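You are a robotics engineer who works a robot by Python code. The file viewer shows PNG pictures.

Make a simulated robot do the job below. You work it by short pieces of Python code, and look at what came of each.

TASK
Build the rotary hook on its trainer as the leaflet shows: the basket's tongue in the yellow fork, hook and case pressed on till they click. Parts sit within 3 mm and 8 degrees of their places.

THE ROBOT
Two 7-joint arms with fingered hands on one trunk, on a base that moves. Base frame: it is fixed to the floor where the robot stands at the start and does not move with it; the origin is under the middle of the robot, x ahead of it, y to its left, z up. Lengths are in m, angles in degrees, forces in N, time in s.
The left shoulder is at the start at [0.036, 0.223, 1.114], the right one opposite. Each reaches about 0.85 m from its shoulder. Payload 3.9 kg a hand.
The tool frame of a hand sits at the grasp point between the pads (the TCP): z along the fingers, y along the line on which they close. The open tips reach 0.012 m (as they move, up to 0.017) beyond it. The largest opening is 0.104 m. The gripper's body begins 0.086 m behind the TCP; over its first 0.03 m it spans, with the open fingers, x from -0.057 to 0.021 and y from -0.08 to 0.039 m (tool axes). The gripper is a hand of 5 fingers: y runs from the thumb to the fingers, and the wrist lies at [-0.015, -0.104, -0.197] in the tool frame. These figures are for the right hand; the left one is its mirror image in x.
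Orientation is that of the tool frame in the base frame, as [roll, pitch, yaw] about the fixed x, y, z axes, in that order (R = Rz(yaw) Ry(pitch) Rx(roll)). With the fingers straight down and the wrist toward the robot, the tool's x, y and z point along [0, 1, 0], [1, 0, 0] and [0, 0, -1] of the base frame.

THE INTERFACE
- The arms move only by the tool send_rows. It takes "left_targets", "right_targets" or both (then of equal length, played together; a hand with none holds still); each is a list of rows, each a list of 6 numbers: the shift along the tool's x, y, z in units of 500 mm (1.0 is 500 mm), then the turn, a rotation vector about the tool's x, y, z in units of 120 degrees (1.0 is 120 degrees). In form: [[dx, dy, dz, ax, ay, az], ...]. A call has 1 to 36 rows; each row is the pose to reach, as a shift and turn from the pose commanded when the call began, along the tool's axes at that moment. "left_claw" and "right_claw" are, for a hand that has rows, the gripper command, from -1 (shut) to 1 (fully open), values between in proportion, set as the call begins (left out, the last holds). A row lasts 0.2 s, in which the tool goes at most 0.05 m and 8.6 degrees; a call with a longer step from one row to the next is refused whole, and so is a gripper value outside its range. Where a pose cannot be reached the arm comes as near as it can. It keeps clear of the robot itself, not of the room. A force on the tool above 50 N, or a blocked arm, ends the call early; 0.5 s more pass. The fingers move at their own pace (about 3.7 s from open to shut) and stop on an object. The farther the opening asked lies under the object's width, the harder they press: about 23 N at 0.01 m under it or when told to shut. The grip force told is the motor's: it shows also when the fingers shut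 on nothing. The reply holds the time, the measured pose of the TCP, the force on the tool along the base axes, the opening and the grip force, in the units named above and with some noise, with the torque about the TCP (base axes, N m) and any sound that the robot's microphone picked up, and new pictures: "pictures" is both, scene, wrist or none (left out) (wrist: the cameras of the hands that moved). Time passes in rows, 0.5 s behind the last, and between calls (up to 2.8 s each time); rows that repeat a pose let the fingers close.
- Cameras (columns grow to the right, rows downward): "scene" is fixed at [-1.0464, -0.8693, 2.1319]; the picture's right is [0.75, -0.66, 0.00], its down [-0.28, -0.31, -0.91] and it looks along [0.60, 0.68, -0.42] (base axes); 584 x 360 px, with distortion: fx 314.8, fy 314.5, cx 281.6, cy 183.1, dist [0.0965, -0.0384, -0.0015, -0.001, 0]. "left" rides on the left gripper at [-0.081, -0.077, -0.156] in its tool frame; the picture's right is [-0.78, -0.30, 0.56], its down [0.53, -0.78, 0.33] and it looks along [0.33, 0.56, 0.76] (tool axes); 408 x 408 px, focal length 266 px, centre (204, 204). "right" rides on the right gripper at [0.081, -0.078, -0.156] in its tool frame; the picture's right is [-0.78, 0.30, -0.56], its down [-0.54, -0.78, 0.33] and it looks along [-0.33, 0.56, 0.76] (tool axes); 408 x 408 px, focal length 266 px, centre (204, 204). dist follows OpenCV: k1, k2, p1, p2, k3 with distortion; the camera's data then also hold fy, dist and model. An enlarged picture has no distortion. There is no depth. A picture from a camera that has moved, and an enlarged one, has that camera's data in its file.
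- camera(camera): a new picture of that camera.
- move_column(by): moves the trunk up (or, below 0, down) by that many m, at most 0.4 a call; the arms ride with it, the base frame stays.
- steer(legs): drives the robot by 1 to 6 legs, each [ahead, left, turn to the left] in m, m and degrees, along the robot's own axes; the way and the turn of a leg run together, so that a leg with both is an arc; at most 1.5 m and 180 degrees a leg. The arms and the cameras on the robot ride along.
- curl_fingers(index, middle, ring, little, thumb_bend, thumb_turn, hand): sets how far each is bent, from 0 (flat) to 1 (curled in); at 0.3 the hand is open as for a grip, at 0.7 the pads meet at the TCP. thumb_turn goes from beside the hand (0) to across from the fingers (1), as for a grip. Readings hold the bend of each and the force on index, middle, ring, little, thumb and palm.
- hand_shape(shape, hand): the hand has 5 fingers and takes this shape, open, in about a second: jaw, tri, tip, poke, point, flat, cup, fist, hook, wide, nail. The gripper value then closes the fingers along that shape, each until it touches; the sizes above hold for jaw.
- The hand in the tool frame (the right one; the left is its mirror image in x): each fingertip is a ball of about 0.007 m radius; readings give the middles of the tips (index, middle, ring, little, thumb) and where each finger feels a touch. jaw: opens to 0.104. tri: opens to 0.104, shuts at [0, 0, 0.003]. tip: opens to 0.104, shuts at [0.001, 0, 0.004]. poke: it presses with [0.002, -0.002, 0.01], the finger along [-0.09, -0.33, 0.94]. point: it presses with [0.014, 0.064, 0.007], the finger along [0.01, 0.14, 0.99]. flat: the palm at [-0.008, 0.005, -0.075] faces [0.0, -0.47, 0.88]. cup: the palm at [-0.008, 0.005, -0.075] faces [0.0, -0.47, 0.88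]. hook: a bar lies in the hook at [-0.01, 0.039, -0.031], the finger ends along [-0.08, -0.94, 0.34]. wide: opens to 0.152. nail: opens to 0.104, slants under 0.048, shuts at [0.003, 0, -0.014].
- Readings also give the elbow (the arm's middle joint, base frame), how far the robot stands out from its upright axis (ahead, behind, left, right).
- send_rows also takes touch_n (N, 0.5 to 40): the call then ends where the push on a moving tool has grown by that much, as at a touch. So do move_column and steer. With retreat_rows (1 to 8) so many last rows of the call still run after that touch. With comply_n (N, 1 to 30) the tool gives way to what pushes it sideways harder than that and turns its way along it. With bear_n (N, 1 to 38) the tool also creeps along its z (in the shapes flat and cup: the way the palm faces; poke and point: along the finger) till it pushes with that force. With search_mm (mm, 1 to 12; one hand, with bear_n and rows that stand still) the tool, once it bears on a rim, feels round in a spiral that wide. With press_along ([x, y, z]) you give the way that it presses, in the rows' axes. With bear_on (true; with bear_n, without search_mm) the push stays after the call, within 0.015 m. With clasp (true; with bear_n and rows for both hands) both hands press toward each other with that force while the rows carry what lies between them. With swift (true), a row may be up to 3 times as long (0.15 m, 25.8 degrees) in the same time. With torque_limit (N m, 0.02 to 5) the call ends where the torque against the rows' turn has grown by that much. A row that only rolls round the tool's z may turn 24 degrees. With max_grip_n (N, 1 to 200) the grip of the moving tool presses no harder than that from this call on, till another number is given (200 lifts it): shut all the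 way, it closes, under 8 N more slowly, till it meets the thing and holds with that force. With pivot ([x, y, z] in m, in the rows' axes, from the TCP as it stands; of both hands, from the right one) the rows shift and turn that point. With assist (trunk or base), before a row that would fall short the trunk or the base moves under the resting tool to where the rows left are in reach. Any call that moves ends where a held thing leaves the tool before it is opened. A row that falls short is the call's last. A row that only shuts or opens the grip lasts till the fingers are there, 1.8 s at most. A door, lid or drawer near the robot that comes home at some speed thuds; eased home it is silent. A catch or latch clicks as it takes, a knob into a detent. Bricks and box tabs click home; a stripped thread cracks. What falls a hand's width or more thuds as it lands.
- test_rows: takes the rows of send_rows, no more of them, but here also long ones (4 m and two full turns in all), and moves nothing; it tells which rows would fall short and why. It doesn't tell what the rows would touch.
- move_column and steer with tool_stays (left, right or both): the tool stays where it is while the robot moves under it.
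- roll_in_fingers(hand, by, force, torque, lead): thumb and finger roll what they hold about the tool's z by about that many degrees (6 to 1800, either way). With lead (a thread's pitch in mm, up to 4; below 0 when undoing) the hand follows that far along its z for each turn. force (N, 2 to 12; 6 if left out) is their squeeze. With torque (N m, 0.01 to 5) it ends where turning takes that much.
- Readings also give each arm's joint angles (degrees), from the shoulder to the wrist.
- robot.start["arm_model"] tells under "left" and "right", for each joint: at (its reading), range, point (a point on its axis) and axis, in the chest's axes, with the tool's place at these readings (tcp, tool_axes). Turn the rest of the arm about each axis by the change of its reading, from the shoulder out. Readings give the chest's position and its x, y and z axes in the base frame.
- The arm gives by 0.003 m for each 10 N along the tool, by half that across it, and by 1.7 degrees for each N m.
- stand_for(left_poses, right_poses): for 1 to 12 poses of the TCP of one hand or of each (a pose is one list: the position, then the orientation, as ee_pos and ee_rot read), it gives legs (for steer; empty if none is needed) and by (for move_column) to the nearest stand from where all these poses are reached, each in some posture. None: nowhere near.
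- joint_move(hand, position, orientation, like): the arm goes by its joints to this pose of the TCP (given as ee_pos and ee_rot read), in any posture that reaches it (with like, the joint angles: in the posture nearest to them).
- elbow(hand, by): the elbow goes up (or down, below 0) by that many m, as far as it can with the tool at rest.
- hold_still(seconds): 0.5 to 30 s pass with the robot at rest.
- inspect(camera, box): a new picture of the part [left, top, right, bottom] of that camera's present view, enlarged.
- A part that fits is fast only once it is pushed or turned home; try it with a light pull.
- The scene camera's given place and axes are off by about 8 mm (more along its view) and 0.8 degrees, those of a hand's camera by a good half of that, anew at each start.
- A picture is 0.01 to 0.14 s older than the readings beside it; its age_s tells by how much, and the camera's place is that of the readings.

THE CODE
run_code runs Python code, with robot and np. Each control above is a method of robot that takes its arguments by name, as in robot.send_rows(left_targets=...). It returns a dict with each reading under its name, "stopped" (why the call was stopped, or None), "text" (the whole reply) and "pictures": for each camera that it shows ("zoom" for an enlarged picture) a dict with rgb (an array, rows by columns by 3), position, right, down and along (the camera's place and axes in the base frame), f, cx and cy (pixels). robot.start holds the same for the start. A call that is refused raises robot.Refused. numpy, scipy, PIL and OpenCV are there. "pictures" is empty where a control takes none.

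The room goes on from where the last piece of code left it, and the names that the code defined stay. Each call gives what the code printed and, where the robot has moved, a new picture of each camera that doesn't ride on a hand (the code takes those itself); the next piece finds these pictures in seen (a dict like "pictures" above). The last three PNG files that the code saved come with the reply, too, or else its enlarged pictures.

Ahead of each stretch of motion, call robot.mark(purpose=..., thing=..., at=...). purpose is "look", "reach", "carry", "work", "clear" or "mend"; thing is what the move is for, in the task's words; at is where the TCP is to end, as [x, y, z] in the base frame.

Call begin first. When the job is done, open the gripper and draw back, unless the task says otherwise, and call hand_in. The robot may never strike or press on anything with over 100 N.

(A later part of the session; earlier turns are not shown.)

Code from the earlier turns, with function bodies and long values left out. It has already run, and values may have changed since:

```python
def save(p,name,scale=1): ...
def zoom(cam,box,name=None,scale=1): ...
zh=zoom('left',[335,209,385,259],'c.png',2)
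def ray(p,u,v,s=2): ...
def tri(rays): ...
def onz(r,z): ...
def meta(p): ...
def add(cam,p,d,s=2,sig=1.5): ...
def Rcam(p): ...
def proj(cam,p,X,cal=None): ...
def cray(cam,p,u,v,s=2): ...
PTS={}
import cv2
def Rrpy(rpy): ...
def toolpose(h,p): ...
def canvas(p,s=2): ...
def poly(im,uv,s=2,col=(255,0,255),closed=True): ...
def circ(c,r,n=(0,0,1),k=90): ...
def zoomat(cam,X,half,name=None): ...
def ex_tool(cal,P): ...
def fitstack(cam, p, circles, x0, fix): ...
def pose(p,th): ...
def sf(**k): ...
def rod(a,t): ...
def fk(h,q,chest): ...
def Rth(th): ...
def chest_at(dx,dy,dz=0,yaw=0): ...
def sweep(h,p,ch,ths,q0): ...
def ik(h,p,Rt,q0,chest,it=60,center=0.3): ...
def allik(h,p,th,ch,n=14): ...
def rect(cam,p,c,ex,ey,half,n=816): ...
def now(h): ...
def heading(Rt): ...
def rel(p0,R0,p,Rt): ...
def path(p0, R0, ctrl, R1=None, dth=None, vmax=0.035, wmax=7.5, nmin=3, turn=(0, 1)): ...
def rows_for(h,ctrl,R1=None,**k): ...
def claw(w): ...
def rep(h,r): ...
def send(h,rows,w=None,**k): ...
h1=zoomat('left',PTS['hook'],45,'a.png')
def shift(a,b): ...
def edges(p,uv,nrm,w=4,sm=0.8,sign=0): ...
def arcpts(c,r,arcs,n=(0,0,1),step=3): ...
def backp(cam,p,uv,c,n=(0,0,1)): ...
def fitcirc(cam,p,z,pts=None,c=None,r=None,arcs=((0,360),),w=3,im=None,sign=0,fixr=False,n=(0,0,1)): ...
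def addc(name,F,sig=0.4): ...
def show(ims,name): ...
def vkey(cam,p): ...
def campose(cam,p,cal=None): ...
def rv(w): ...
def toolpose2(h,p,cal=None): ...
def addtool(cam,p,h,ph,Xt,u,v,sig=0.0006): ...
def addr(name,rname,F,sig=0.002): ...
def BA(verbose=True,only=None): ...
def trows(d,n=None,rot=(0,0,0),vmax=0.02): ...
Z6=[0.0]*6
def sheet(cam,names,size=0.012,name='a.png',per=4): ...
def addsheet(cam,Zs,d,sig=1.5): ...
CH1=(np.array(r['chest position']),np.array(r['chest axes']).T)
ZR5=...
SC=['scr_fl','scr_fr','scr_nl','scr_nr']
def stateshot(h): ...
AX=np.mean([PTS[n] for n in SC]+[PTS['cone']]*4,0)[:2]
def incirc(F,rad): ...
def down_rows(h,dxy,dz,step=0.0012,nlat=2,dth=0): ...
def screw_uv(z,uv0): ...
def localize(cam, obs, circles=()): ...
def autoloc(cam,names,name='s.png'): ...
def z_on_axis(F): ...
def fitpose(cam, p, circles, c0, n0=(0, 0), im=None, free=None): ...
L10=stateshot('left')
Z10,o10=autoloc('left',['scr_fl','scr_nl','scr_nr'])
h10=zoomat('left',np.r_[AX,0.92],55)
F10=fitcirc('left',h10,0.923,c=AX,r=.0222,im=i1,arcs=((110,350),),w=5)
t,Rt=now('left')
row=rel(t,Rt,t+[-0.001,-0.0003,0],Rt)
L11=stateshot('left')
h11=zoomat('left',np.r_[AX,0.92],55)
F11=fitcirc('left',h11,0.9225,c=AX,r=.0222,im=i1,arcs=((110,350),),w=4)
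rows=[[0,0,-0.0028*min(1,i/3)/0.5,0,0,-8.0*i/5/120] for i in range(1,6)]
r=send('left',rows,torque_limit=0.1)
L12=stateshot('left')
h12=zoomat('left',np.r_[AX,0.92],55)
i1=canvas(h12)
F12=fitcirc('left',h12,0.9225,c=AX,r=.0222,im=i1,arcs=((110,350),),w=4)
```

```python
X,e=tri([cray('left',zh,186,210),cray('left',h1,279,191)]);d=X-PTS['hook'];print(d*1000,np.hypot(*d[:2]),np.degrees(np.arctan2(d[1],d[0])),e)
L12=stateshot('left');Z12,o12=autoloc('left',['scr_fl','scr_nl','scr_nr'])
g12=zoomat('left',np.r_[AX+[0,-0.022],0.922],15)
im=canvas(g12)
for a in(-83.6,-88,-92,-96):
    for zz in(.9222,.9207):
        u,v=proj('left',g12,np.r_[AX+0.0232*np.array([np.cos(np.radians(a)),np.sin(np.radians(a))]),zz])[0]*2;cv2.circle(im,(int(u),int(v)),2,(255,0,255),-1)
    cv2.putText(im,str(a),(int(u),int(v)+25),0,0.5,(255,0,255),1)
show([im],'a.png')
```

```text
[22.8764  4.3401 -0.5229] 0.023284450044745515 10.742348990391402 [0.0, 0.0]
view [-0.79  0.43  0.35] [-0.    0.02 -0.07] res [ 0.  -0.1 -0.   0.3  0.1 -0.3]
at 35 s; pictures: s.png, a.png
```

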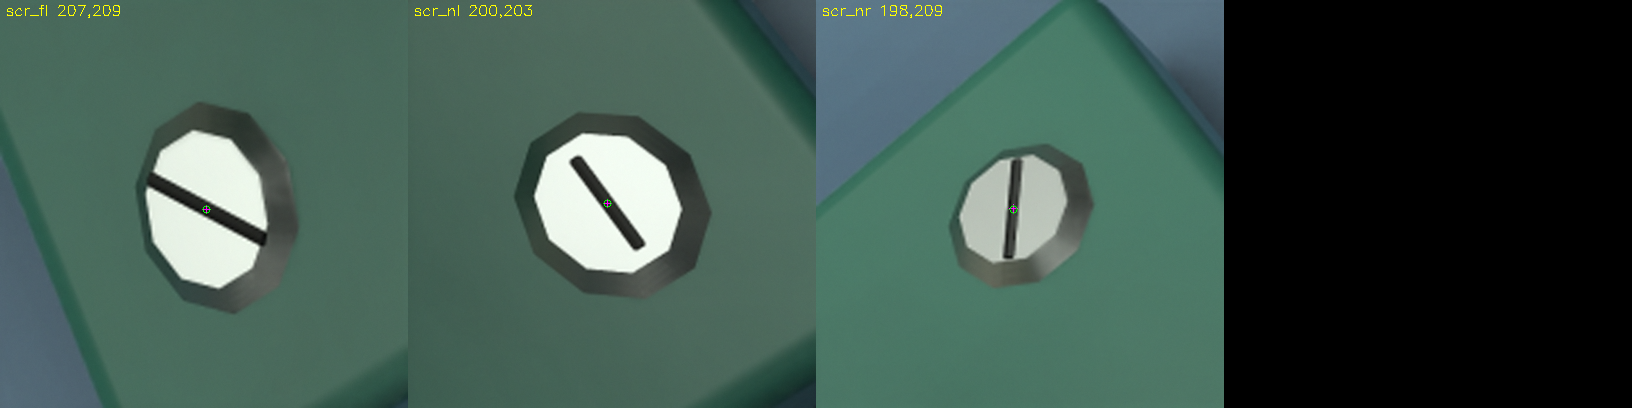

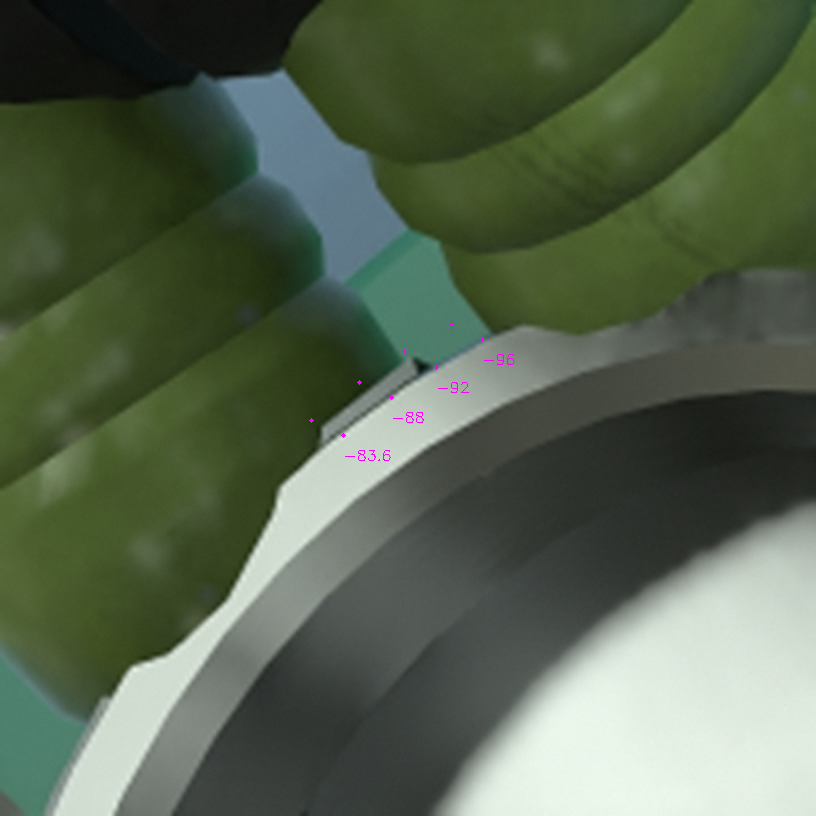

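```python
robot.mark(purpose='mend',thing='hook',at=[0.660,0.127,0.927])
rows=[[0,0,-0.001*i/0.5,0,0,0] for i in range(1,8)]
r=send('left',rows,w=0.0,max_grip_n=23)
L13=stateshot('left');Z13,o13=autoloc('left',['scr_fl','scr_nl','scr_nr'])
h13=zoomat('left',np.r_[AX,0.92],55);i1=canvas(h13)
t,Rt=toolpose2('left',L13);print(t)
F13=fitcirc('left',h13,t[2]-0.0005,c=AX,r=.0222,im=i1,arcs=((110,350),),w=5);print(z_on_axis(F13));show([canvas(h13),i1],'a.png')
```

```text
stopped: None | t 37.0 | pose [0.6613 0.1259 0.9243] th -90.7 z-axis [-0.0014 -0.0033 -1.    ]
   left_ee_pos [0.66, 0.126, 0.925]
   left_ee_rot [179.8, 0.2, -0.7]
   left_force [0.0, 2.6, -8.8]
   left_torque [-0.02, 0.0, -0.1]
   left_opening 0.0317
   left_grip_force 23.2
   left_shape tri
   left_bend [0.57, 0.58, 1.0, 1.0, 0.55, 1.0]
   left_finger forces [10.1, 8.3, 0.0, 0.0, 20.3, 0.0]
   left_fingertips [[-0.0085, 0.0228, 0.004], [0.0105, 0.023, 0.0037], [0.0249, -0.0039, -0.0663], [0.0365, -0.0065, -0.0715], [-0.0005, -0.0278, 0.0031]]
   left_touch [[-0.0074, 0.0198, 0.0046], [0.0076, 0.0188, 0.0039], None, None, [0.0, -0.0231, 0.0031]]
   left_joint angles [78.1, 49.1, -66.9, 113.3, 101.8, -71.1, -30.4]
   left_elbow [0.5174, 0.4775, 1.0537]
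   left joints allow a turn about the tool's z of [160.0, -170.0]
   robot x, y, heading [0.2619, 0.0231, 0.1]
   chest position [0.2568, 0.0209, 1.1178]
view [-0.5   0.06  0.08] [ 0.02  0.   -0.02] res [-0.2  0.1 -0.  -0.2  0.3  0. ]
[0.6608 0.126  0.9244]
circle [0.6596 0.1275 0.9239] r 0.02191 med 0.034
[0.6604 0.1267 0.9224]
at 37 s; pictures: scene, s.png, a.png
```

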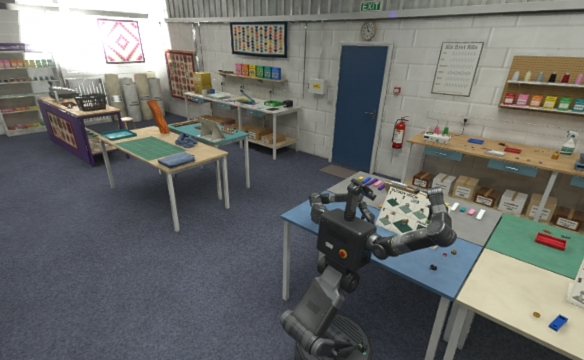

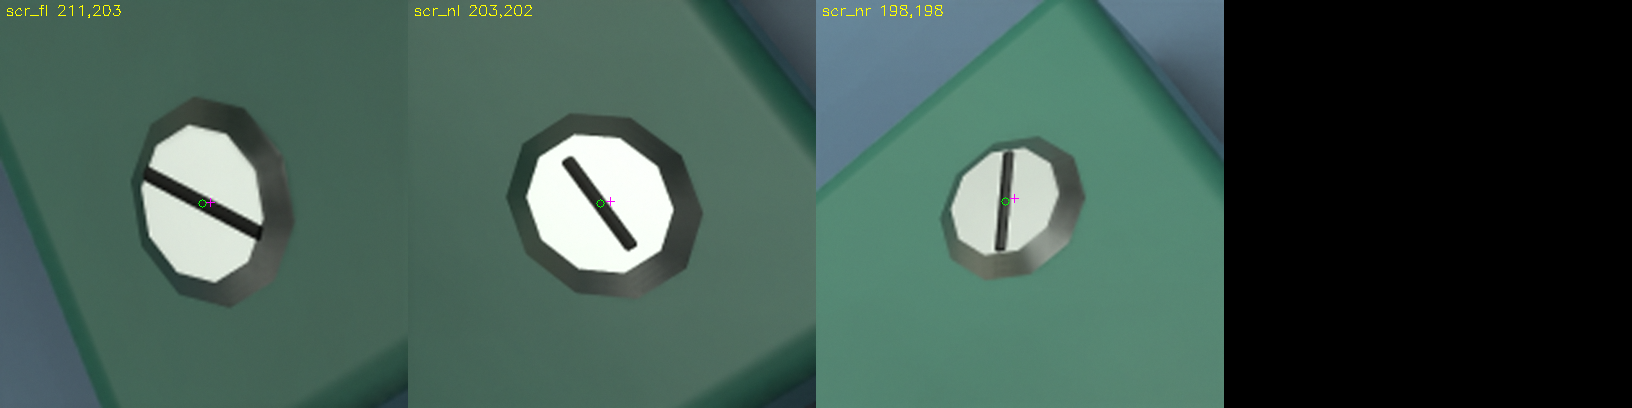

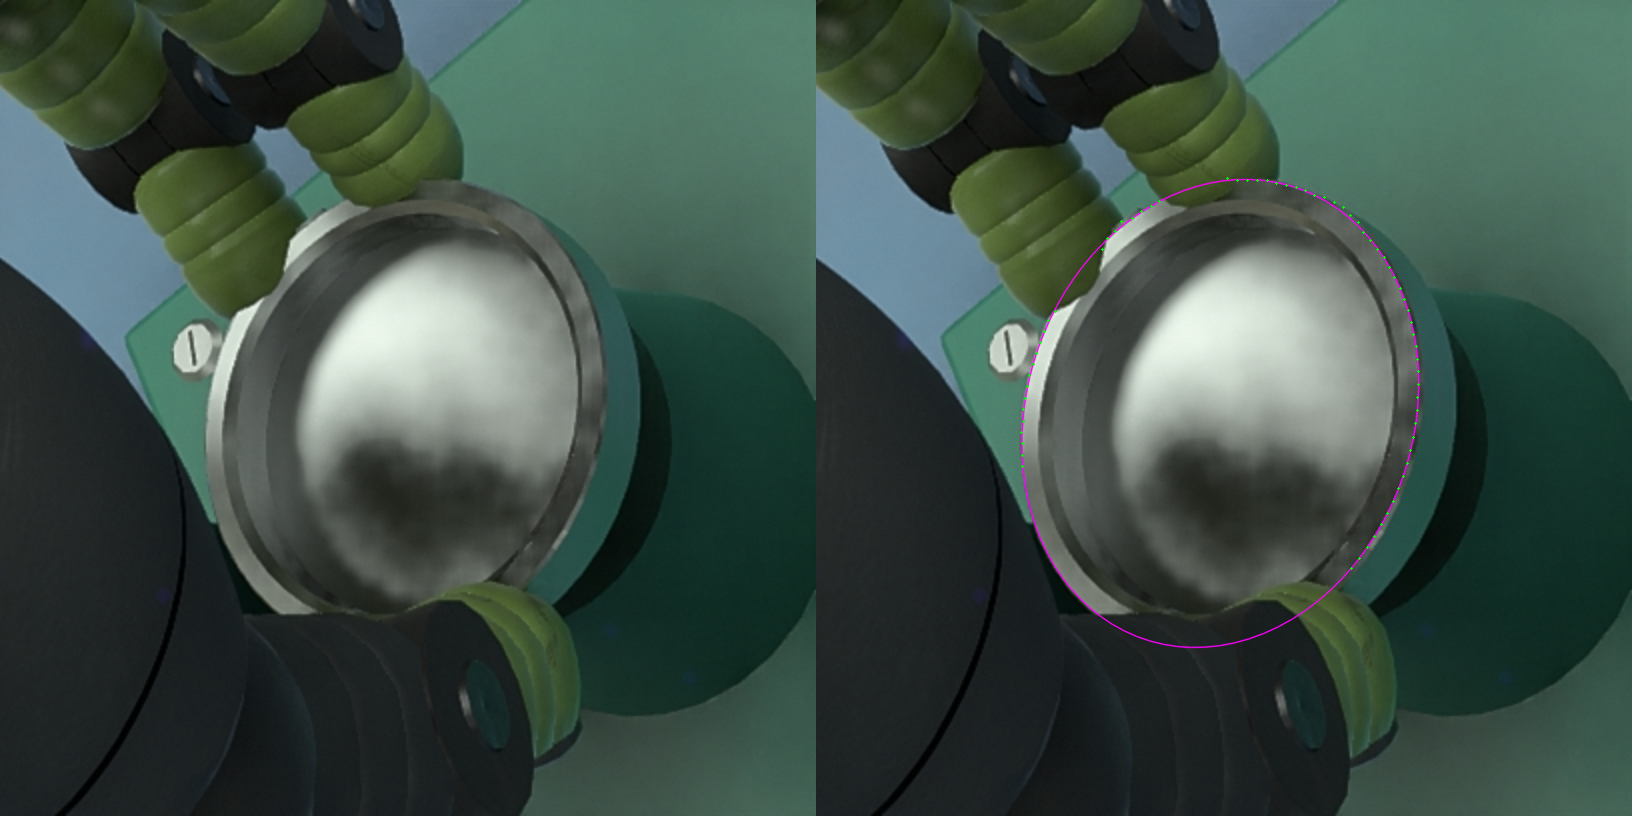

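```python
rows=[[0,0,-0.001*i/0.5,0,0,0] for i in range(1,4)]
r=send('left',rows)
L13=stateshot('left');Z13,o13=autoloc('left',['scr_fl','scr_nl','scr_nr'])
h13=zoomat('left',np.r_[AX,0.92],55);i1=canvas(h13)
t,Rt=toolpose2('left',L13);print(t)
F13=fitcirc('left',h13,t[2]-0.003,c=AX,r=.0222,im=i1,arcs=((110,350),),w=5);print(z_on_axis(F13));show([canvas(h13),i1],'a.png')
```

```text
stopped: None | t 37.9 | pose [0.6604 0.124  0.931 ] th -90.5 z-axis [ 0.0036 -0.0028 -1.    ]
   left_ee_pos [0.6603, 0.1254, 0.9322]
   left_ee_rot [179.9, -0.1, -0.5]
   left_force [1.0, -0.1, -1.5]
   left_torque [0.02, 0.0, -0.01]
   left_opening 0.0319
   left_grip_force 22.9
   left_shape tri
   left_bend [0.57, 0.58, 1.0, 1.0, 0.55, 1.0]
   left_finger forces [12.6, 12.1, 0.0, 0.1, 22.3, 0.1]
   left_fingertips [[-0.0092, 0.024, 0.0041], [0.0081, 0.0218, 0.0039], [0.0249, -0.0039, -0.0663], [0.0365, -0.0065, -0.0715], [-0.0015, -0.0277, 0.0033]]
   left_touch [[-0.0071, 0.0205, 0.0041], [0.0073, 0.0189, 0.0039], None, None, [-0.0018, -0.0235, 0.0029]]
   left_joint angles [78.8, 49.0, -66.5, 113.2, 102.3, -71.6, -29.9]
   left_elbow [0.5166, 0.4791, 1.0592]
   left joints allow a turn about the tool's z of [160.0, -210.0]
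   robot x, y, heading [0.2619, 0.0231, 0.1]
   chest position [0.2551, 0.0196, 1.1176]
   heard pop
view [0.47 1.53 0.7 ] [ 0.   -0.01 -0.02] res [ 0.2  0.1 -0.3  0.3  0.1 -0.5]
[0.6608 0.1256 0.9317]
circle [0.6596 0.126  0.9287] r 0.02151 med 0.149
[0.6596 0.126  0.9287]
at 38 s; pictures: scene, s.png, a.png
```

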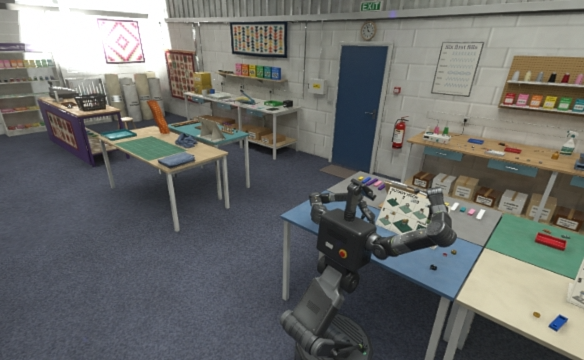

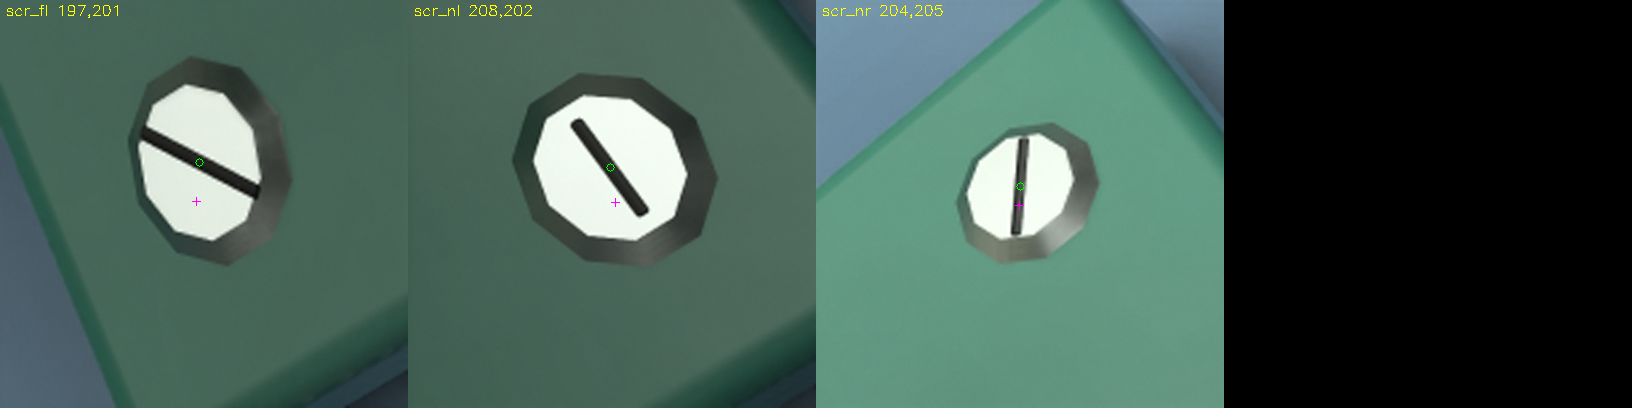

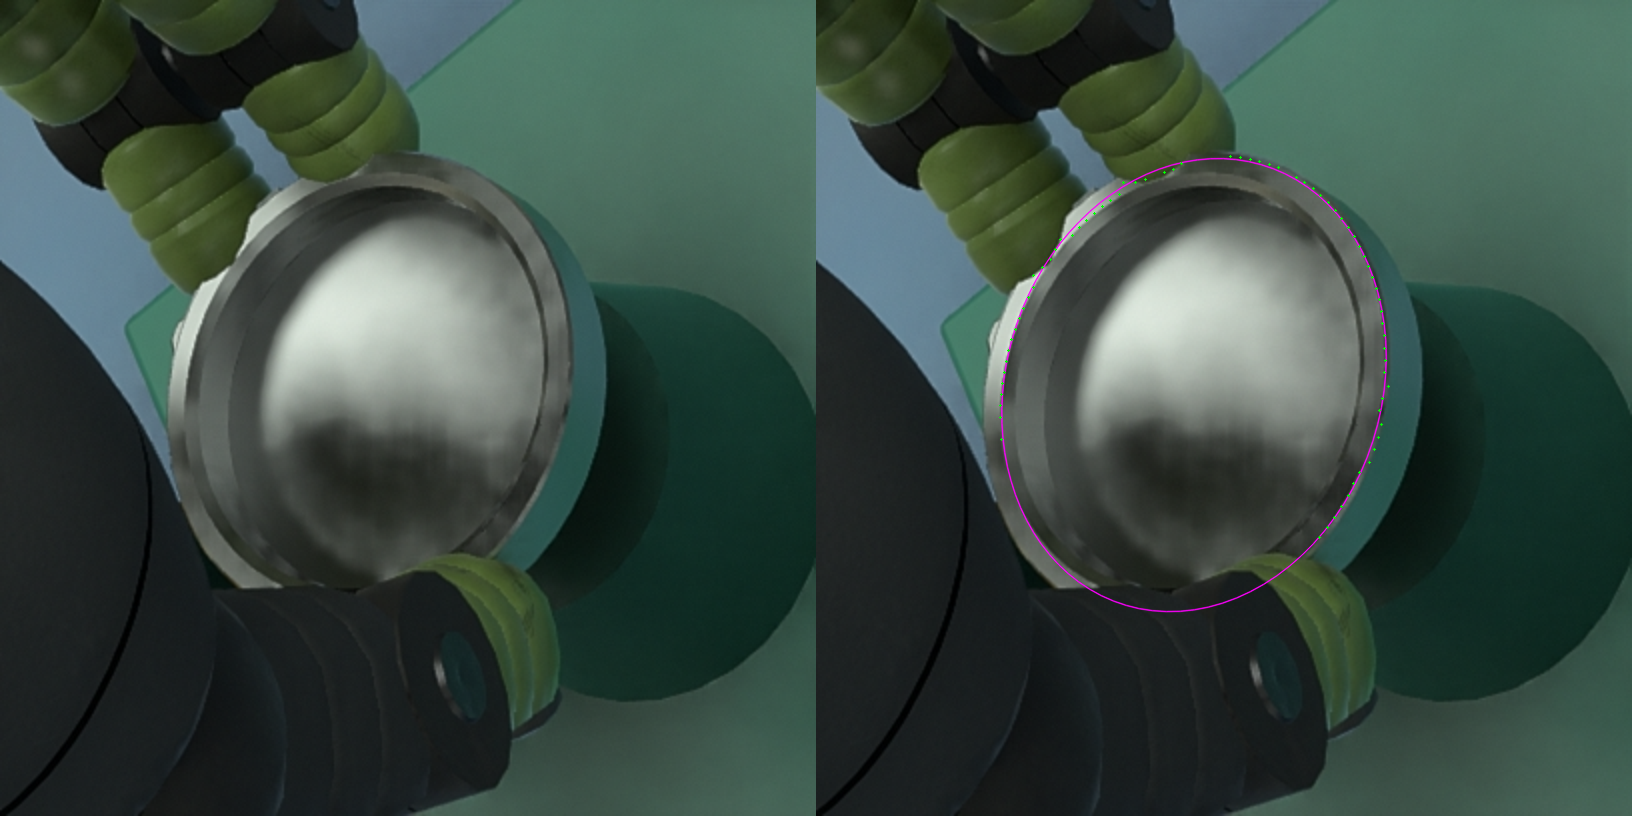

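```python
F13=fitcirc('left',h13,0.9295,pts=[(415,152),(520,205),(573,360),(530,510),(200,545),(168,420),(190,305)],arcs=((110,235),(-55,15)),w=2)
c=z_on_axis(F13);print(c)
X=onz(cray('left',h13,278,187),c[2]-0.0005);d=X-c;ang=np.degrees(np.arctan2(d[1],d[0]));print(np.hypot(*d[:2]),ang)
dth=float(np.clip(-83.6-ang,3,8));dz=c[2]-0.9223+0.004;print(dth,dz)
robot.mark(purpose='work',thing='hook',at=[0.660,0.127,0.924])
r=send('left',down_rows('left',[0.0002,0.0003],dz,step=0.0012,nlat=3,dth=dth),touch_n=12)
L14=stateshot('left');Z14,o14=autoloc('left',['scr_fl','scr_nl','scr_nr'])
h14=zoomat('left',np.r_[AX,0.92],55);i1=canvas(h14)
F14=fitcirc('left',h14,0.9223,c=AX,r=.0222,im=i1,arcs=((110,350),),w=3);print(z_on_axis(F14))
def ridgepic(cam):
    g12=zoomat(cam,np.r_[AX+[0,-0.022],0.922],15);im=canvas(g12)
    for a in(-76,-80,-83.6,-88,-92):
        u,v=proj(cam,g12,np.r_[AX+0.0232*np.array([np.cos(np.radians(a)),np.sin(np.radians(a))]),.9217])[0]*2;cv2.circle(im,(int(u),int(v)),2,(255,0,255),-1)
        cv2.putText(im,str(a),(int(u),int(v)+25),0,0.5,(255,0,255),1)
    return im
show([i1,ridgepic('left')],'a.png')
```

```text
circle [0.6603 0.1259 0.9295] r 0.02250 med 0.094
[0.6599 0.1263 0.9304]
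0.023011233374476917 -87.1440441930398
3.5440441930398094 0.012066303014117815
stopped: None | t 40.3 | pose [0.6595 0.1249 0.9227] th -87.0 z-axis [ 0.0039 -0.0045 -1.    ]
   left_ee_pos [0.6611, 0.1265, 0.9231]
   left_ee_rot [179.7, -0.3, 3.1]
   left_force [-0.1, 1.2, 6.7]
   left_torque [-0.08, 0.02, 0.02]
   left_opening 0.0318
   left_grip_force 23.1
   left_shape tri
   left_bend [0.57, 0.58, 1.0, 1.0, 0.55, 1.0]
   left_finger forces [12.7, 12.5, 0.1, 0.0, 24.2, 0.0]
   left_fingertips [[-0.0093, 0.0234, 0.0041], [0.0087, 0.0233, 0.0034], [0.0249, -0.0039, -0.0663], [0.0365, -0.0065, -0.0715], [0.0004, -0.0278, 0.0035]]
   left_touch [[-0.0079, 0.0199, 0.0038], [0.0072, 0.0185, 0.004], None, None, [-0.0007, -0.0238, 0.0031]]
   left_joint angles [77.6, 50.0, -67.0, 114.7, 99.4, -69.3, -26.4]
   left_elbow [0.5134, 0.4812, 1.0521]
   left joints allow a turn about the tool's z of [160.0, -170.0]
   robot x, y, heading [0.2619, 0.0231, 0.1]
   chest position [0.2559, 0.0199, 1.1182]
   heard snap
view [0.98 0.83 0.13] [-0.   -0.    0.02] res [ 0.3  0.1 -0.3  0.1 -0.  -0.3]
circle [0.6603 0.1267 0.9223] r 0.02219 med 0.072
[0.6604 0.1267 0.9223]
at 40 s; pictures: scene, s.png, a.png
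```

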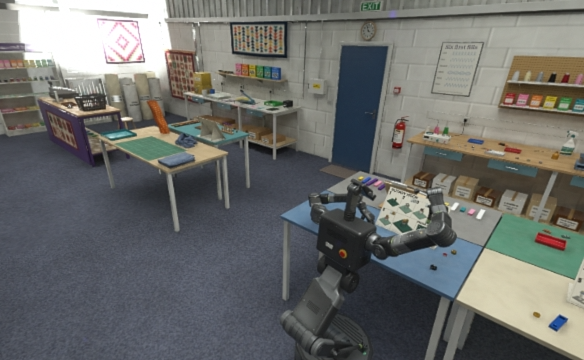

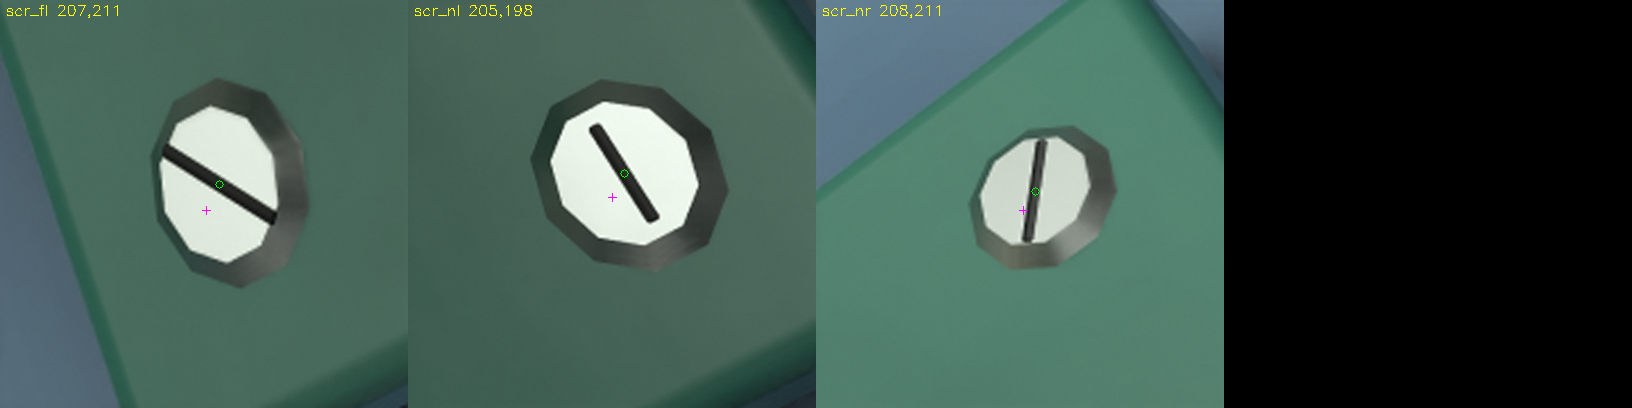

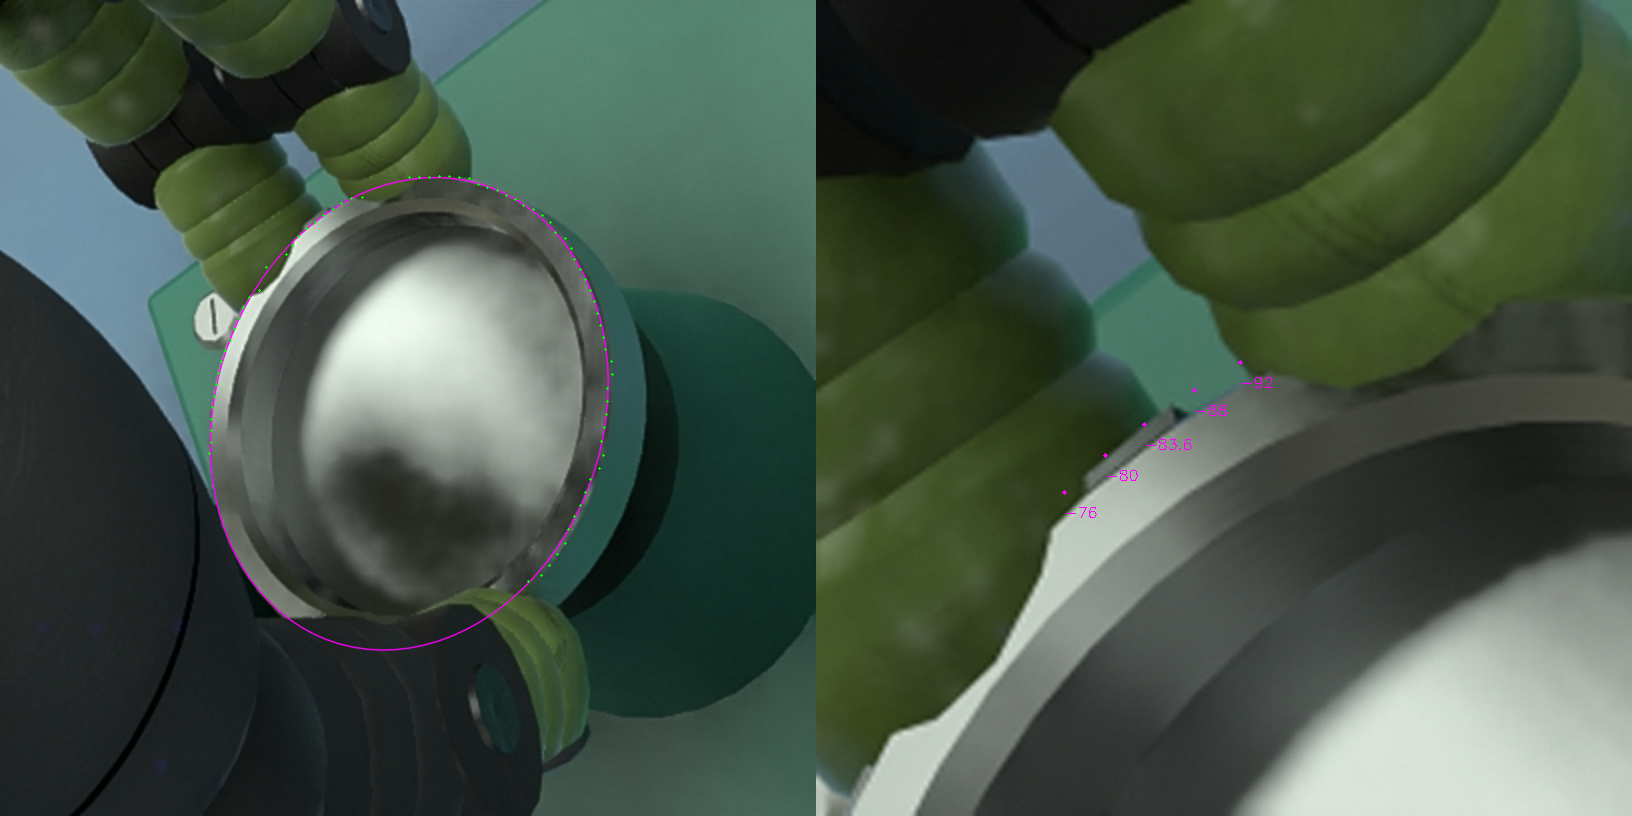

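```python
rows=[[0,0,-d/0.5,0,0,0] for d in(0.002,0.004,0.0052,0.0056)]
r=robot.send_rows(left_targets=rows);print(r['left_force'],r.get('heard'),now('left')[0])
if r.get('heard') is None and r['left_force'][2]<-1.5:
    robot.mark(purpose='clear',thing='hook',at=[0.59,0.35,0.975])
    p0,R0=now('left')
    rows=[Z6]*6+rows_for('left',[p0+[0,0,0.06],p0+[0,0,0.09],[0.63,0.25,1.0],[0.59,0.35,0.975]],Rth(-55),turn=(0.25,1))
    print(robot.test_rows(left_targets=rows)['text'])
    r=send('left',rows,w=0.066)
    L15=stateshot('left');save(L15,'l.png',2)
    h15=zoomat('left',np.r_[AX,0.905],45,'a.png')
    Z15=sheet('left',SC,name='s.png')
```

```text
[-0.8, -0.4, -3.1] None [0.6599 0.1248 0.9236]
every row is in reach
left fingertips at the last pose, as now bent (base frame): [[0.595, 0.327, 0.974], [0.61, 0.337, 0.974], [0.607, 0.368, 1.044], [0.616, 0.377, 1.049], [0.573, 0.374, 0.975]]
stopped: None | t 47.2 | pose [0.5901 0.3502 0.9776] th -55.0 z-axis [ 0.0034 -0.0007 -1.    ]
   left_ee_pos [0.5895, 0.3508, 0.9778]
   left_ee_rot [180.0, -0.1, 35.1]
   left_force [0.3, -0.4, -0.4]
   left_torque [0.03, 0.02, -0.01]
   left_opening 0.0663
   left_grip_force 0.0
   left_shape tri
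   left_bend [0.45, 0.45, 0.95, 0.96, 0.44, 1.0]
   left_finger forces [0.1, 0.0, 0.0, 0.0, 0.0, 0.1]
   left_fingertips [[-0.0089, 0.0406, 0.0048], [0.0081, 0.0393, 0.0044], [0.0255, -0.0067, -0.055], [0.036, -0.0083, -0.0617], [-0.0006, -0.0412, 0.0035]]
   left_joint angles [75.0, 98.5, -59.2, 125.7, 116.0, -64.1, -29.4]
   left_elbow [0.2699, 0.57, 1.1351]
   left joints allow a turn about the tool's z of [170.0, -50.0]
   robot x, y, heading [0.2619, 0.0231, 0.1]
   chest position [0.2552, 0.02, 1.118]
at 47 s; pictures: scene, l.png, a.png, s.png
```

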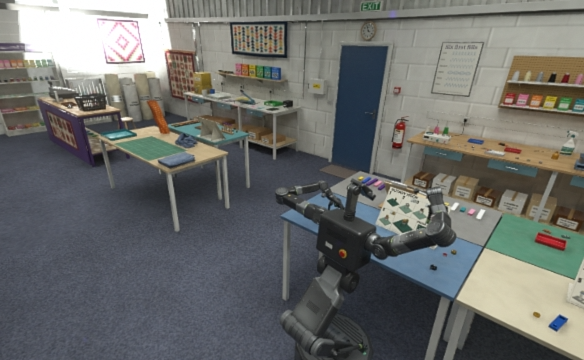

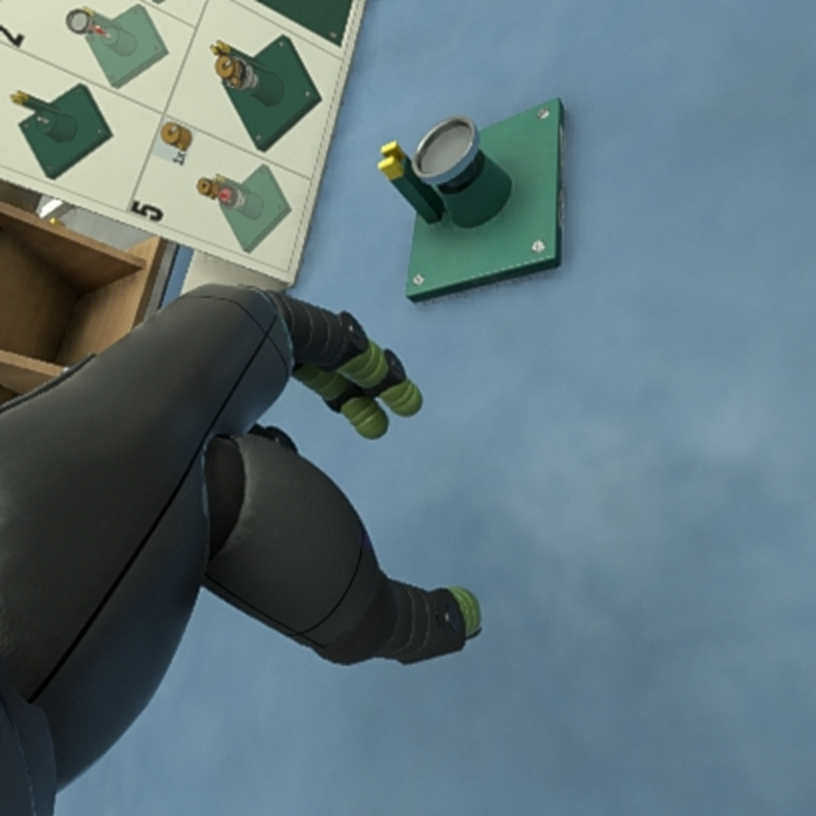

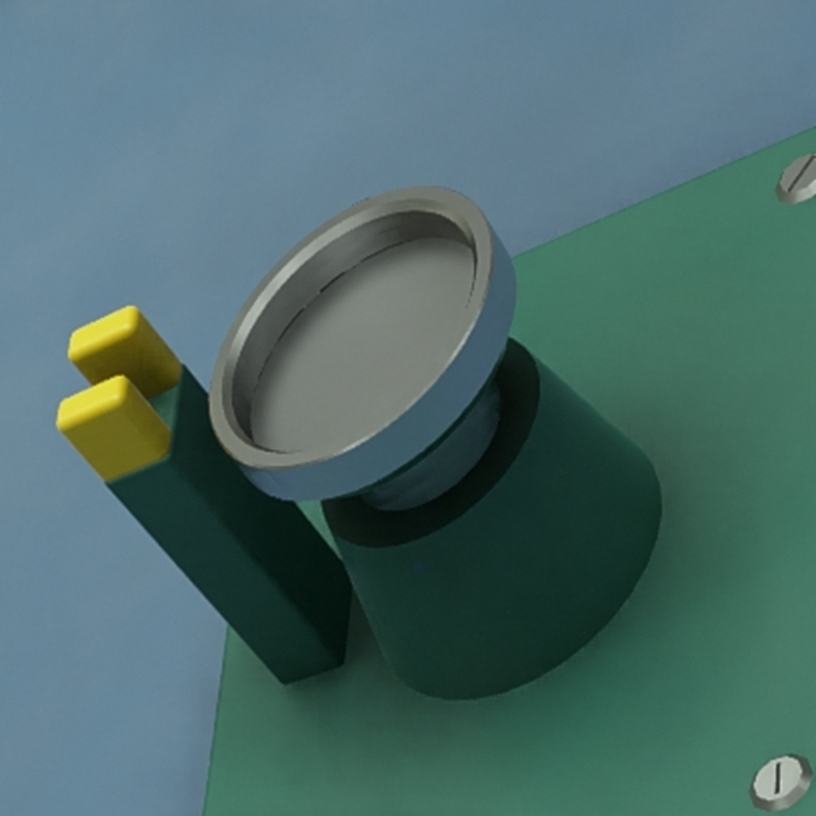

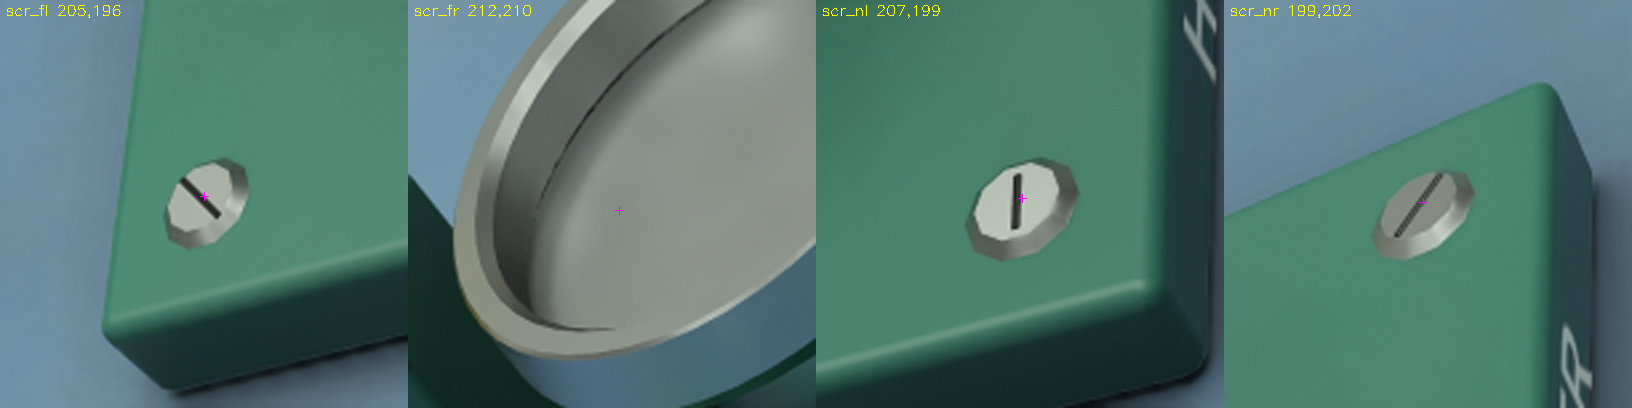

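```python
addsheet('left',Z15,{'scr_fl':(200.5,198.5),'scr_nl':(1016.5,201.5),'scr_nr':(1418.5,205.5)})
for p_,n,u,v in o10+o14: add('left',p_,{n:(u,v)},s=1)
i0=canvas(h15);F15=fitcirc('left',h15,0.9223,c=AX,r=.0222,im=i0,w=3);addc('hookT',F15,0.6);addc('hookT',F14,0.6)
C15=fitcirc('left',h15,0.8995,c=AX,r=.018,arcs=((45,210),),im=i0,w=3);addc('cone',C15,0.8)
add('left',h15,{'fork_l':(91,400),'fork_r':(103,329)},sig=2)
BA(only=['hookT','cone','fork_l','fork_r','pin','bob','case']+SC)
AX=np.mean([PTS[n] for n in SC]+[PTS['cone']]*4,0)[:2];print(AX)
pb=ZR5['pin'];i1=canvas(pb)
FB=fitcirc('right',pb,PTS['pin'][2]-0.0062,c=PTS['pin'],r=.0186,arcs=((15,160),(185,335)),im=i1,w=2)
for uv in[(485,770),(504,782),(541,680),(560,694),(632,513),(663,535)]:
    X=onz(cray('right',pb,uv[0]-408,uv[1]-408,s=1),FB['c'][2]);d=X-FB['c'];print(uv,np.hypot(*d[:2]).round(4),np.degrees(np.arctan2(d[1],d[0])).round(1))
pc=ZR5['case'];i2=canvas(pc)
FC=fitcirc('right',pc,PTS['case'][2],c=PTS['case'],r=.015,im=i2,w=2)
for uv,dz in[((1401,461),.005),((1427,472),.005),((1339,546),-.0005),((1334,580),-.0005),((1396,568),-.0005),((1391,602),-.0005)]:
    X=onz(cray('right',pc,uv[0]-1224,uv[1]-408,s=1),FC['c'][2]-dz);d=X-FC['c'];print(uv,np.hypot(*d[:2]).round(4),np.degrees(np.arctan2(d[1],d[0])).round(1))
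show([i0,i1],'a.png')
B=PTS['pin'].copy();BO=PTS['bob'].copy();C=PTS['case'].copy()
q=[101,72,-106,128,60,-98,125]
for p,th in((B+[0,0,.08],-80),(B,-80),(B+[0,0,.08],-70),([.7,-.2,.99],-10),([.69,-.05,1.0],50),(np.r_[AX,.97],114),(np.r_[AX,.935],114),(BO,0),(np.r_[AX,.94],95),(C,-45),(np.r_[AX,.94],129)):
    q,e,mg,P=ik('right',np.array(p),Rth(th),q,CH1);print(np.array(p),th,q.round(),round(e,3),round(mg),P[3].round(2))
q0=np.array(r['right_joint angles']);q1=ik('right',B+[0,0,.08],Rth(-80),[101,72,-106,128,60,-98,125],CH1)[0]
for u in np.linspace(0,1,11):
    x,Rx,P,A=fk('right',q0+u*(q1-q0),CH1);print(round(u,1),x.round(2),P[5].round(2),P[3].round(2))
```

```text
circle [0.6605 0.1273 0.9223] r 0.02243 med 0.084
circle [0.6606 0.1272 0.8995] r 0.01791 med 0.005
left [-1.2  4.2  3.7] [0.09 0.12 0.01] sd [0.4 0.4 0.8]
right [-3.8  0.1 -3.7] [ 0.65 -0.13  0.45] sd [0.8 0.8 1.2]
scene [6.1 1.3 2.4] [-0.13  0.53 -0.5 ] sd [4.1 4.  4.1]
('left', array([ 0.4152, -0.0045,  1.2917])) [ 0.2 -0.1 -0.3] [-0.03  0.02 -0.1 ] sd [0.5 0.6 0.5]
('right', array([ 0.3255, -0.2185,  1.3452])) [0.8 0.2 0.1] [ 0.02 -0.06  0.04] sd [0.7 0.7 0.7]
('left', array([ 0.444 , -0.106 ,  1.0881])) [-1.   0.3  0.9] [0.01 0.02 0.01] sd [0.4 0.5 0.5]
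('left', array([ 0.444 , -0.1025,  1.0367])) [-0.4  0.1 -1.5] [0.   0.01 0.01] sd [0.5 0.5 0.6]
('left', array([0.5238, 0.1545, 1.14  ])) [ 0.7 -0.5 -1.2] [0.07 0.05 0.13] sd [0.4 0.4 0.4]
('left', array([0.5242, 0.1546, 1.1387])) [-0.3 -0.3  0.5] [-0.11 -0.05  0.  ] sd [0.4 0.4 0.4]
('right', array([ 0.5864, -0.1977,  1.3448])) [-0.6 -0.3  0.5] [-0.01  0.01 -0.04] sd [0.7 0.7 0.7]
('left', array([0.5857, 0.2084, 1.0948])) [0.4 0.  0.1] [-0.   -0.03 -0.02] sd [0.4 0.4 0.4]
('left', array([0.4788, 0.3673, 1.1332])) [-0.4 -0.1  0.1] [-0.    0.01 -0.  ] sd [0.6 0.6 0.6]
('left', array([0.5873, 0.2106, 1.0798])) [-0.2  0.2  0.4] [ 0.    0.   -0.02] sd [0.4 0.4 0.4]
('left', array([0.574 , 0.1988, 1.078 ])) [0.9 0.5 0. ] [ 0.01 -0.02  0.02] sd [0.4 0.4 0.4]
bob [ 0.8618 -0.3278  0.8704] [1.1 0.9 1. ]
case [ 0.9271 -0.3534  0.8787] [1.3 1.  1.1]
cone [0.6602 0.1267 0.8994] [0.5 0.4 0.7]
fork_l [0.6943 0.1366 0.9328] [0.6 0.5 0.7]
fork_r [0.6955 0.124  0.933 ] [0.6 0.5 0.7]
hookT [0.6604 0.1263 0.9219] [0.6 0.5 0.8]
pin [ 0.682  -0.3393  0.8798] [0.9 0.7 0.9]
scr_fl [0.6981 0.185  0.8722] [0.6 0.5 0.7]
scr_fr [0.7099 0.078  0.8722] [0.7 0.5 0.7]
scr_nl [0.6107 0.1753 0.8722] [0.6 0.4 0.7]
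scr_nr [0.6226 0.0681 0.8722] [0.5 0.4 0.7]
{'hook_c': np.float64(20.08), 'hook_o': np.float64(22.19)}
rms 0.34 cost 33.1 tool res [-0.8  0.4 -0.9  0.2  0.5  0.2  0.5  0.3  0.5  0.2 -0.7  0.6  0.5 -0.8 -0.4 -0.7  0.2 -0.5  0.7 -0.4 -0.3 -0.2  0.4 -0.2 -0.2  0.2  0.2  0.1]
[0.6602 0.1267]
circle [ 0.682  -0.3394  0.8736] r 0.01868 med 0.049
(485, 770) 0.0376 167.9
(504, 782) 0.0375 174.8
(541, 680) 0.0187 164.2
(560, 694) 0.0188 179.1
(632, 513) 0.0186 6.6
(663, 535) 0.0183 -19.2
circle [ 0.9271 -0.3534  0.8787] r 0.01503 med 0.040
(1401, 461) 0.0241 20.5
(1427, 472) 0.0239 10.0
(1339, 546) 0.0135 91.8
(1334, 580) 0.0135 115.5
(1396, 568) 0.0049 66.0
(1391, 602) 0.0047 137.0
[ 0.682  -0.3393  0.9598] -80 [ 129.   58. -123.  118.   77. -105.  133.] 0.0 10 [ 0.46 -0.47  1.21]
[ 0.682  -0.3393  0.8798] -80 [ 112.   59. -118.  118.   67. -101.  138.] 0.0 14 [ 0.47 -0.47  1.16]
[ 0.682  -0.3393  0.9598] -70 [ 126.   62. -119.  121.   71. -103.  124.] 0.0 12 [ 0.44 -0.48  1.2 ]
[ 0.7  -0.2   0.99] -10 [116.  59. -98. 129.  68. -84.  81.] 0.0 15 [ 0.47 -0.47  1.18]
[ 0.69 -0.05  1.  ] 50 [105.  46. -86. 119.  86. -63.  27.] 0.0 25 [ 0.53 -0.42  1.16]
[0.6602 0.1267 0.97  ] 114 [ 95.  11. -81.  86. 114. -70. -41.] 0.0 34 [ 0.62 -0.25  1.12]
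[0.6602 0.1267 0.935 ] 114 [ 92.  12. -83.  87. 110. -68. -43.] 0.0 35 [ 0.62 -0.25  1.1 ]
[ 0.8618 -0.3278  0.8704] 0 [ 85.  58. -84.  86.  65. -55.  35.] 0.0 58 [ 0.48 -0.47  1.09]
[0.6602 0.1267 0.94  ] 95 [ 93.  16. -83.  96.  98. -61. -17.] 0.0 39 [ 0.62 -0.27  1.1 ]
[ 0.9271 -0.3534  0.8787] -45 [ 91.  40. -90.  63.  52. -75.  75.] 0.0 40 [ 0.56 -0.39  1.1 ]
[0.6602 0.1267 0.94  ] 129 [ 93.   7. -83.  79. 118. -76. -60.] 0.0 30 [ 0.62 -0.22  1.11]
0.0 [ 0.66 -0.28  1.19] [ 0.56 -0.29  1.39] [ 0.3  -0.45  1.33]
0.1 [ 0.68 -0.25  1.23] [ 0.54 -0.36  1.37] [ 0.27 -0.48  1.29]
0.2 [ 0.7  -0.27  1.29] [ 0.53 -0.41  1.33] [ 0.25 -0.5   1.25]
0.3 [ 0.73 -0.34  1.33] [ 0.53 -0.44  1.28] [ 0.25 -0.51  1.2 ]
0.4 [ 0.76 -0.42  1.31] [ 0.55 -0.45  1.24] [ 0.27 -0.52  1.16]
0.5 [ 0.79 -0.46  1.24] [ 0.57 -0.43  1.2 ] [ 0.3  -0.53  1.13]
0.6 [ 0.82 -0.44  1.14] [ 0.6  -0.4   1.18] [ 0.33 -0.53  1.12]
0.7 [ 0.82 -0.38  1.06] [ 0.63 -0.36  1.16] [ 0.37 -0.52  1.12]
0.8 [ 0.79 -0.33  0.99] [ 0.64 -0.31  1.16] [ 0.41 -0.51  1.13]
0.9 [ 0.74 -0.31  0.96] [ 0.65 -0.27  1.16] [ 0.44 -0.49  1.17]
1.0 [ 0.68 -0.34  0.96] [ 0.65 -0.24  1.16] [ 0.46 -0.47  1.21]
at 47 s; pictures: a.png
```

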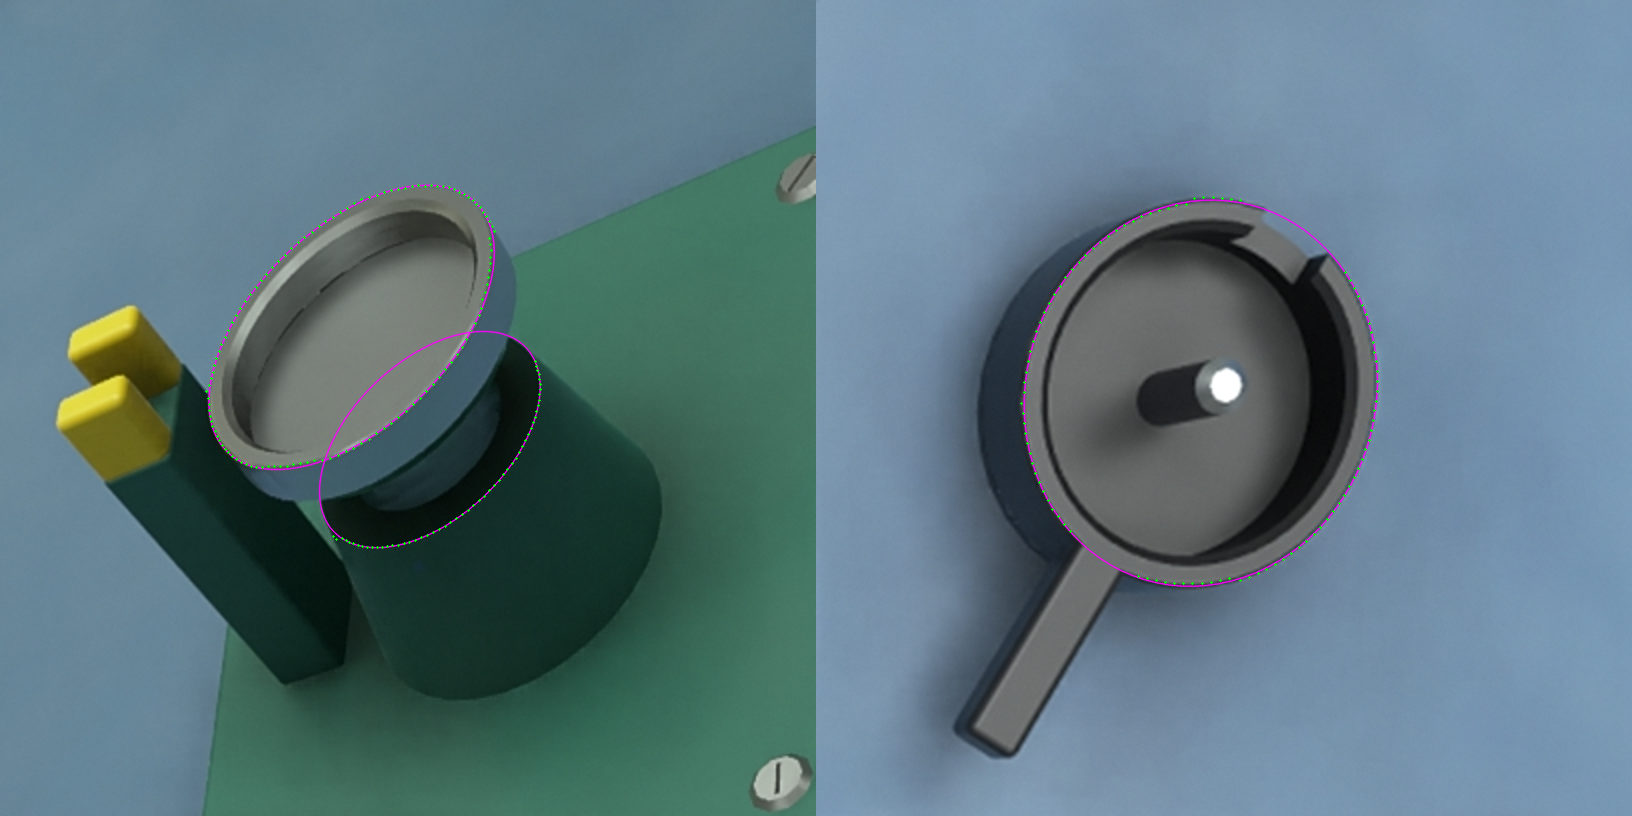

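```python
robot.mark(purpose='reach',thing='basket',at=[0.682,-0.339,0.875])
r=robot.hand_shape(shape='tri',hand='right')
g=np.array([0.682,-0.3393,0.945]);q1=ik('right',g,Rth(-82),[101,72,-106,128,60,-98,125],CH1)[0];print(q1)
r=rep('right',robot.joint_move(hand='right',position=g.tolist(),orientation=[180.0,0.0,8.0],like=q1.tolist()))
R16=stateshot('right');save(R16,'r.png',2)
b16=zoomat('right',B-[0,0,.008],50,'a.png')
s16=zoomat('scene',B+[0,0,.04],14,'b.png')
```

```text
[ 126.1268   57.1588 -122.9635  117.5943   76.4005 -104.3124  136.0118]
stopped: None | t 54.0 | pose [ 0.6801 -0.3396  0.9461] th -82.2 z-axis [ 0.002  -0.0067 -1.    ]
   right_ee_pos [0.6825, -0.3395, 0.9435]
   right_ee_rot [179.6, 0.1, 7.9]
   right_force [0.5, 0.0, 0.4]
   right_torque [-0.02, -0.01, 0.02]
   right_opening 0.1023
   right_grip_force 0.0
   right_shape tri
   right_bend [0.31, 0.3, 0.95, 0.96, 0.3, 0.97]
   right_finger forces [0.0, 0.0, 0.0, 0.0, 0.1, 0.0]
   right_fingertips [[0.008, 0.0576, 0.0027], [-0.0085, 0.0587, 0.004], [-0.0254, -0.0068, -0.0546], [-0.0358, -0.0088, -0.0621], [-0.0008, -0.0601, 0.0023]]
   right_joint angles [126.8, 56.7, -123.5, 117.8, 76.8, -104.5, 136.6]
   right_elbow [0.4656, -0.4663, 1.2029]
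   robot x, y, heading [0.2619, 0.0231, 0.1]
   chest position [0.2556, 0.0213, 1.1172]
at 54 s; pictures: scene, r.png, a.png, b.png
```

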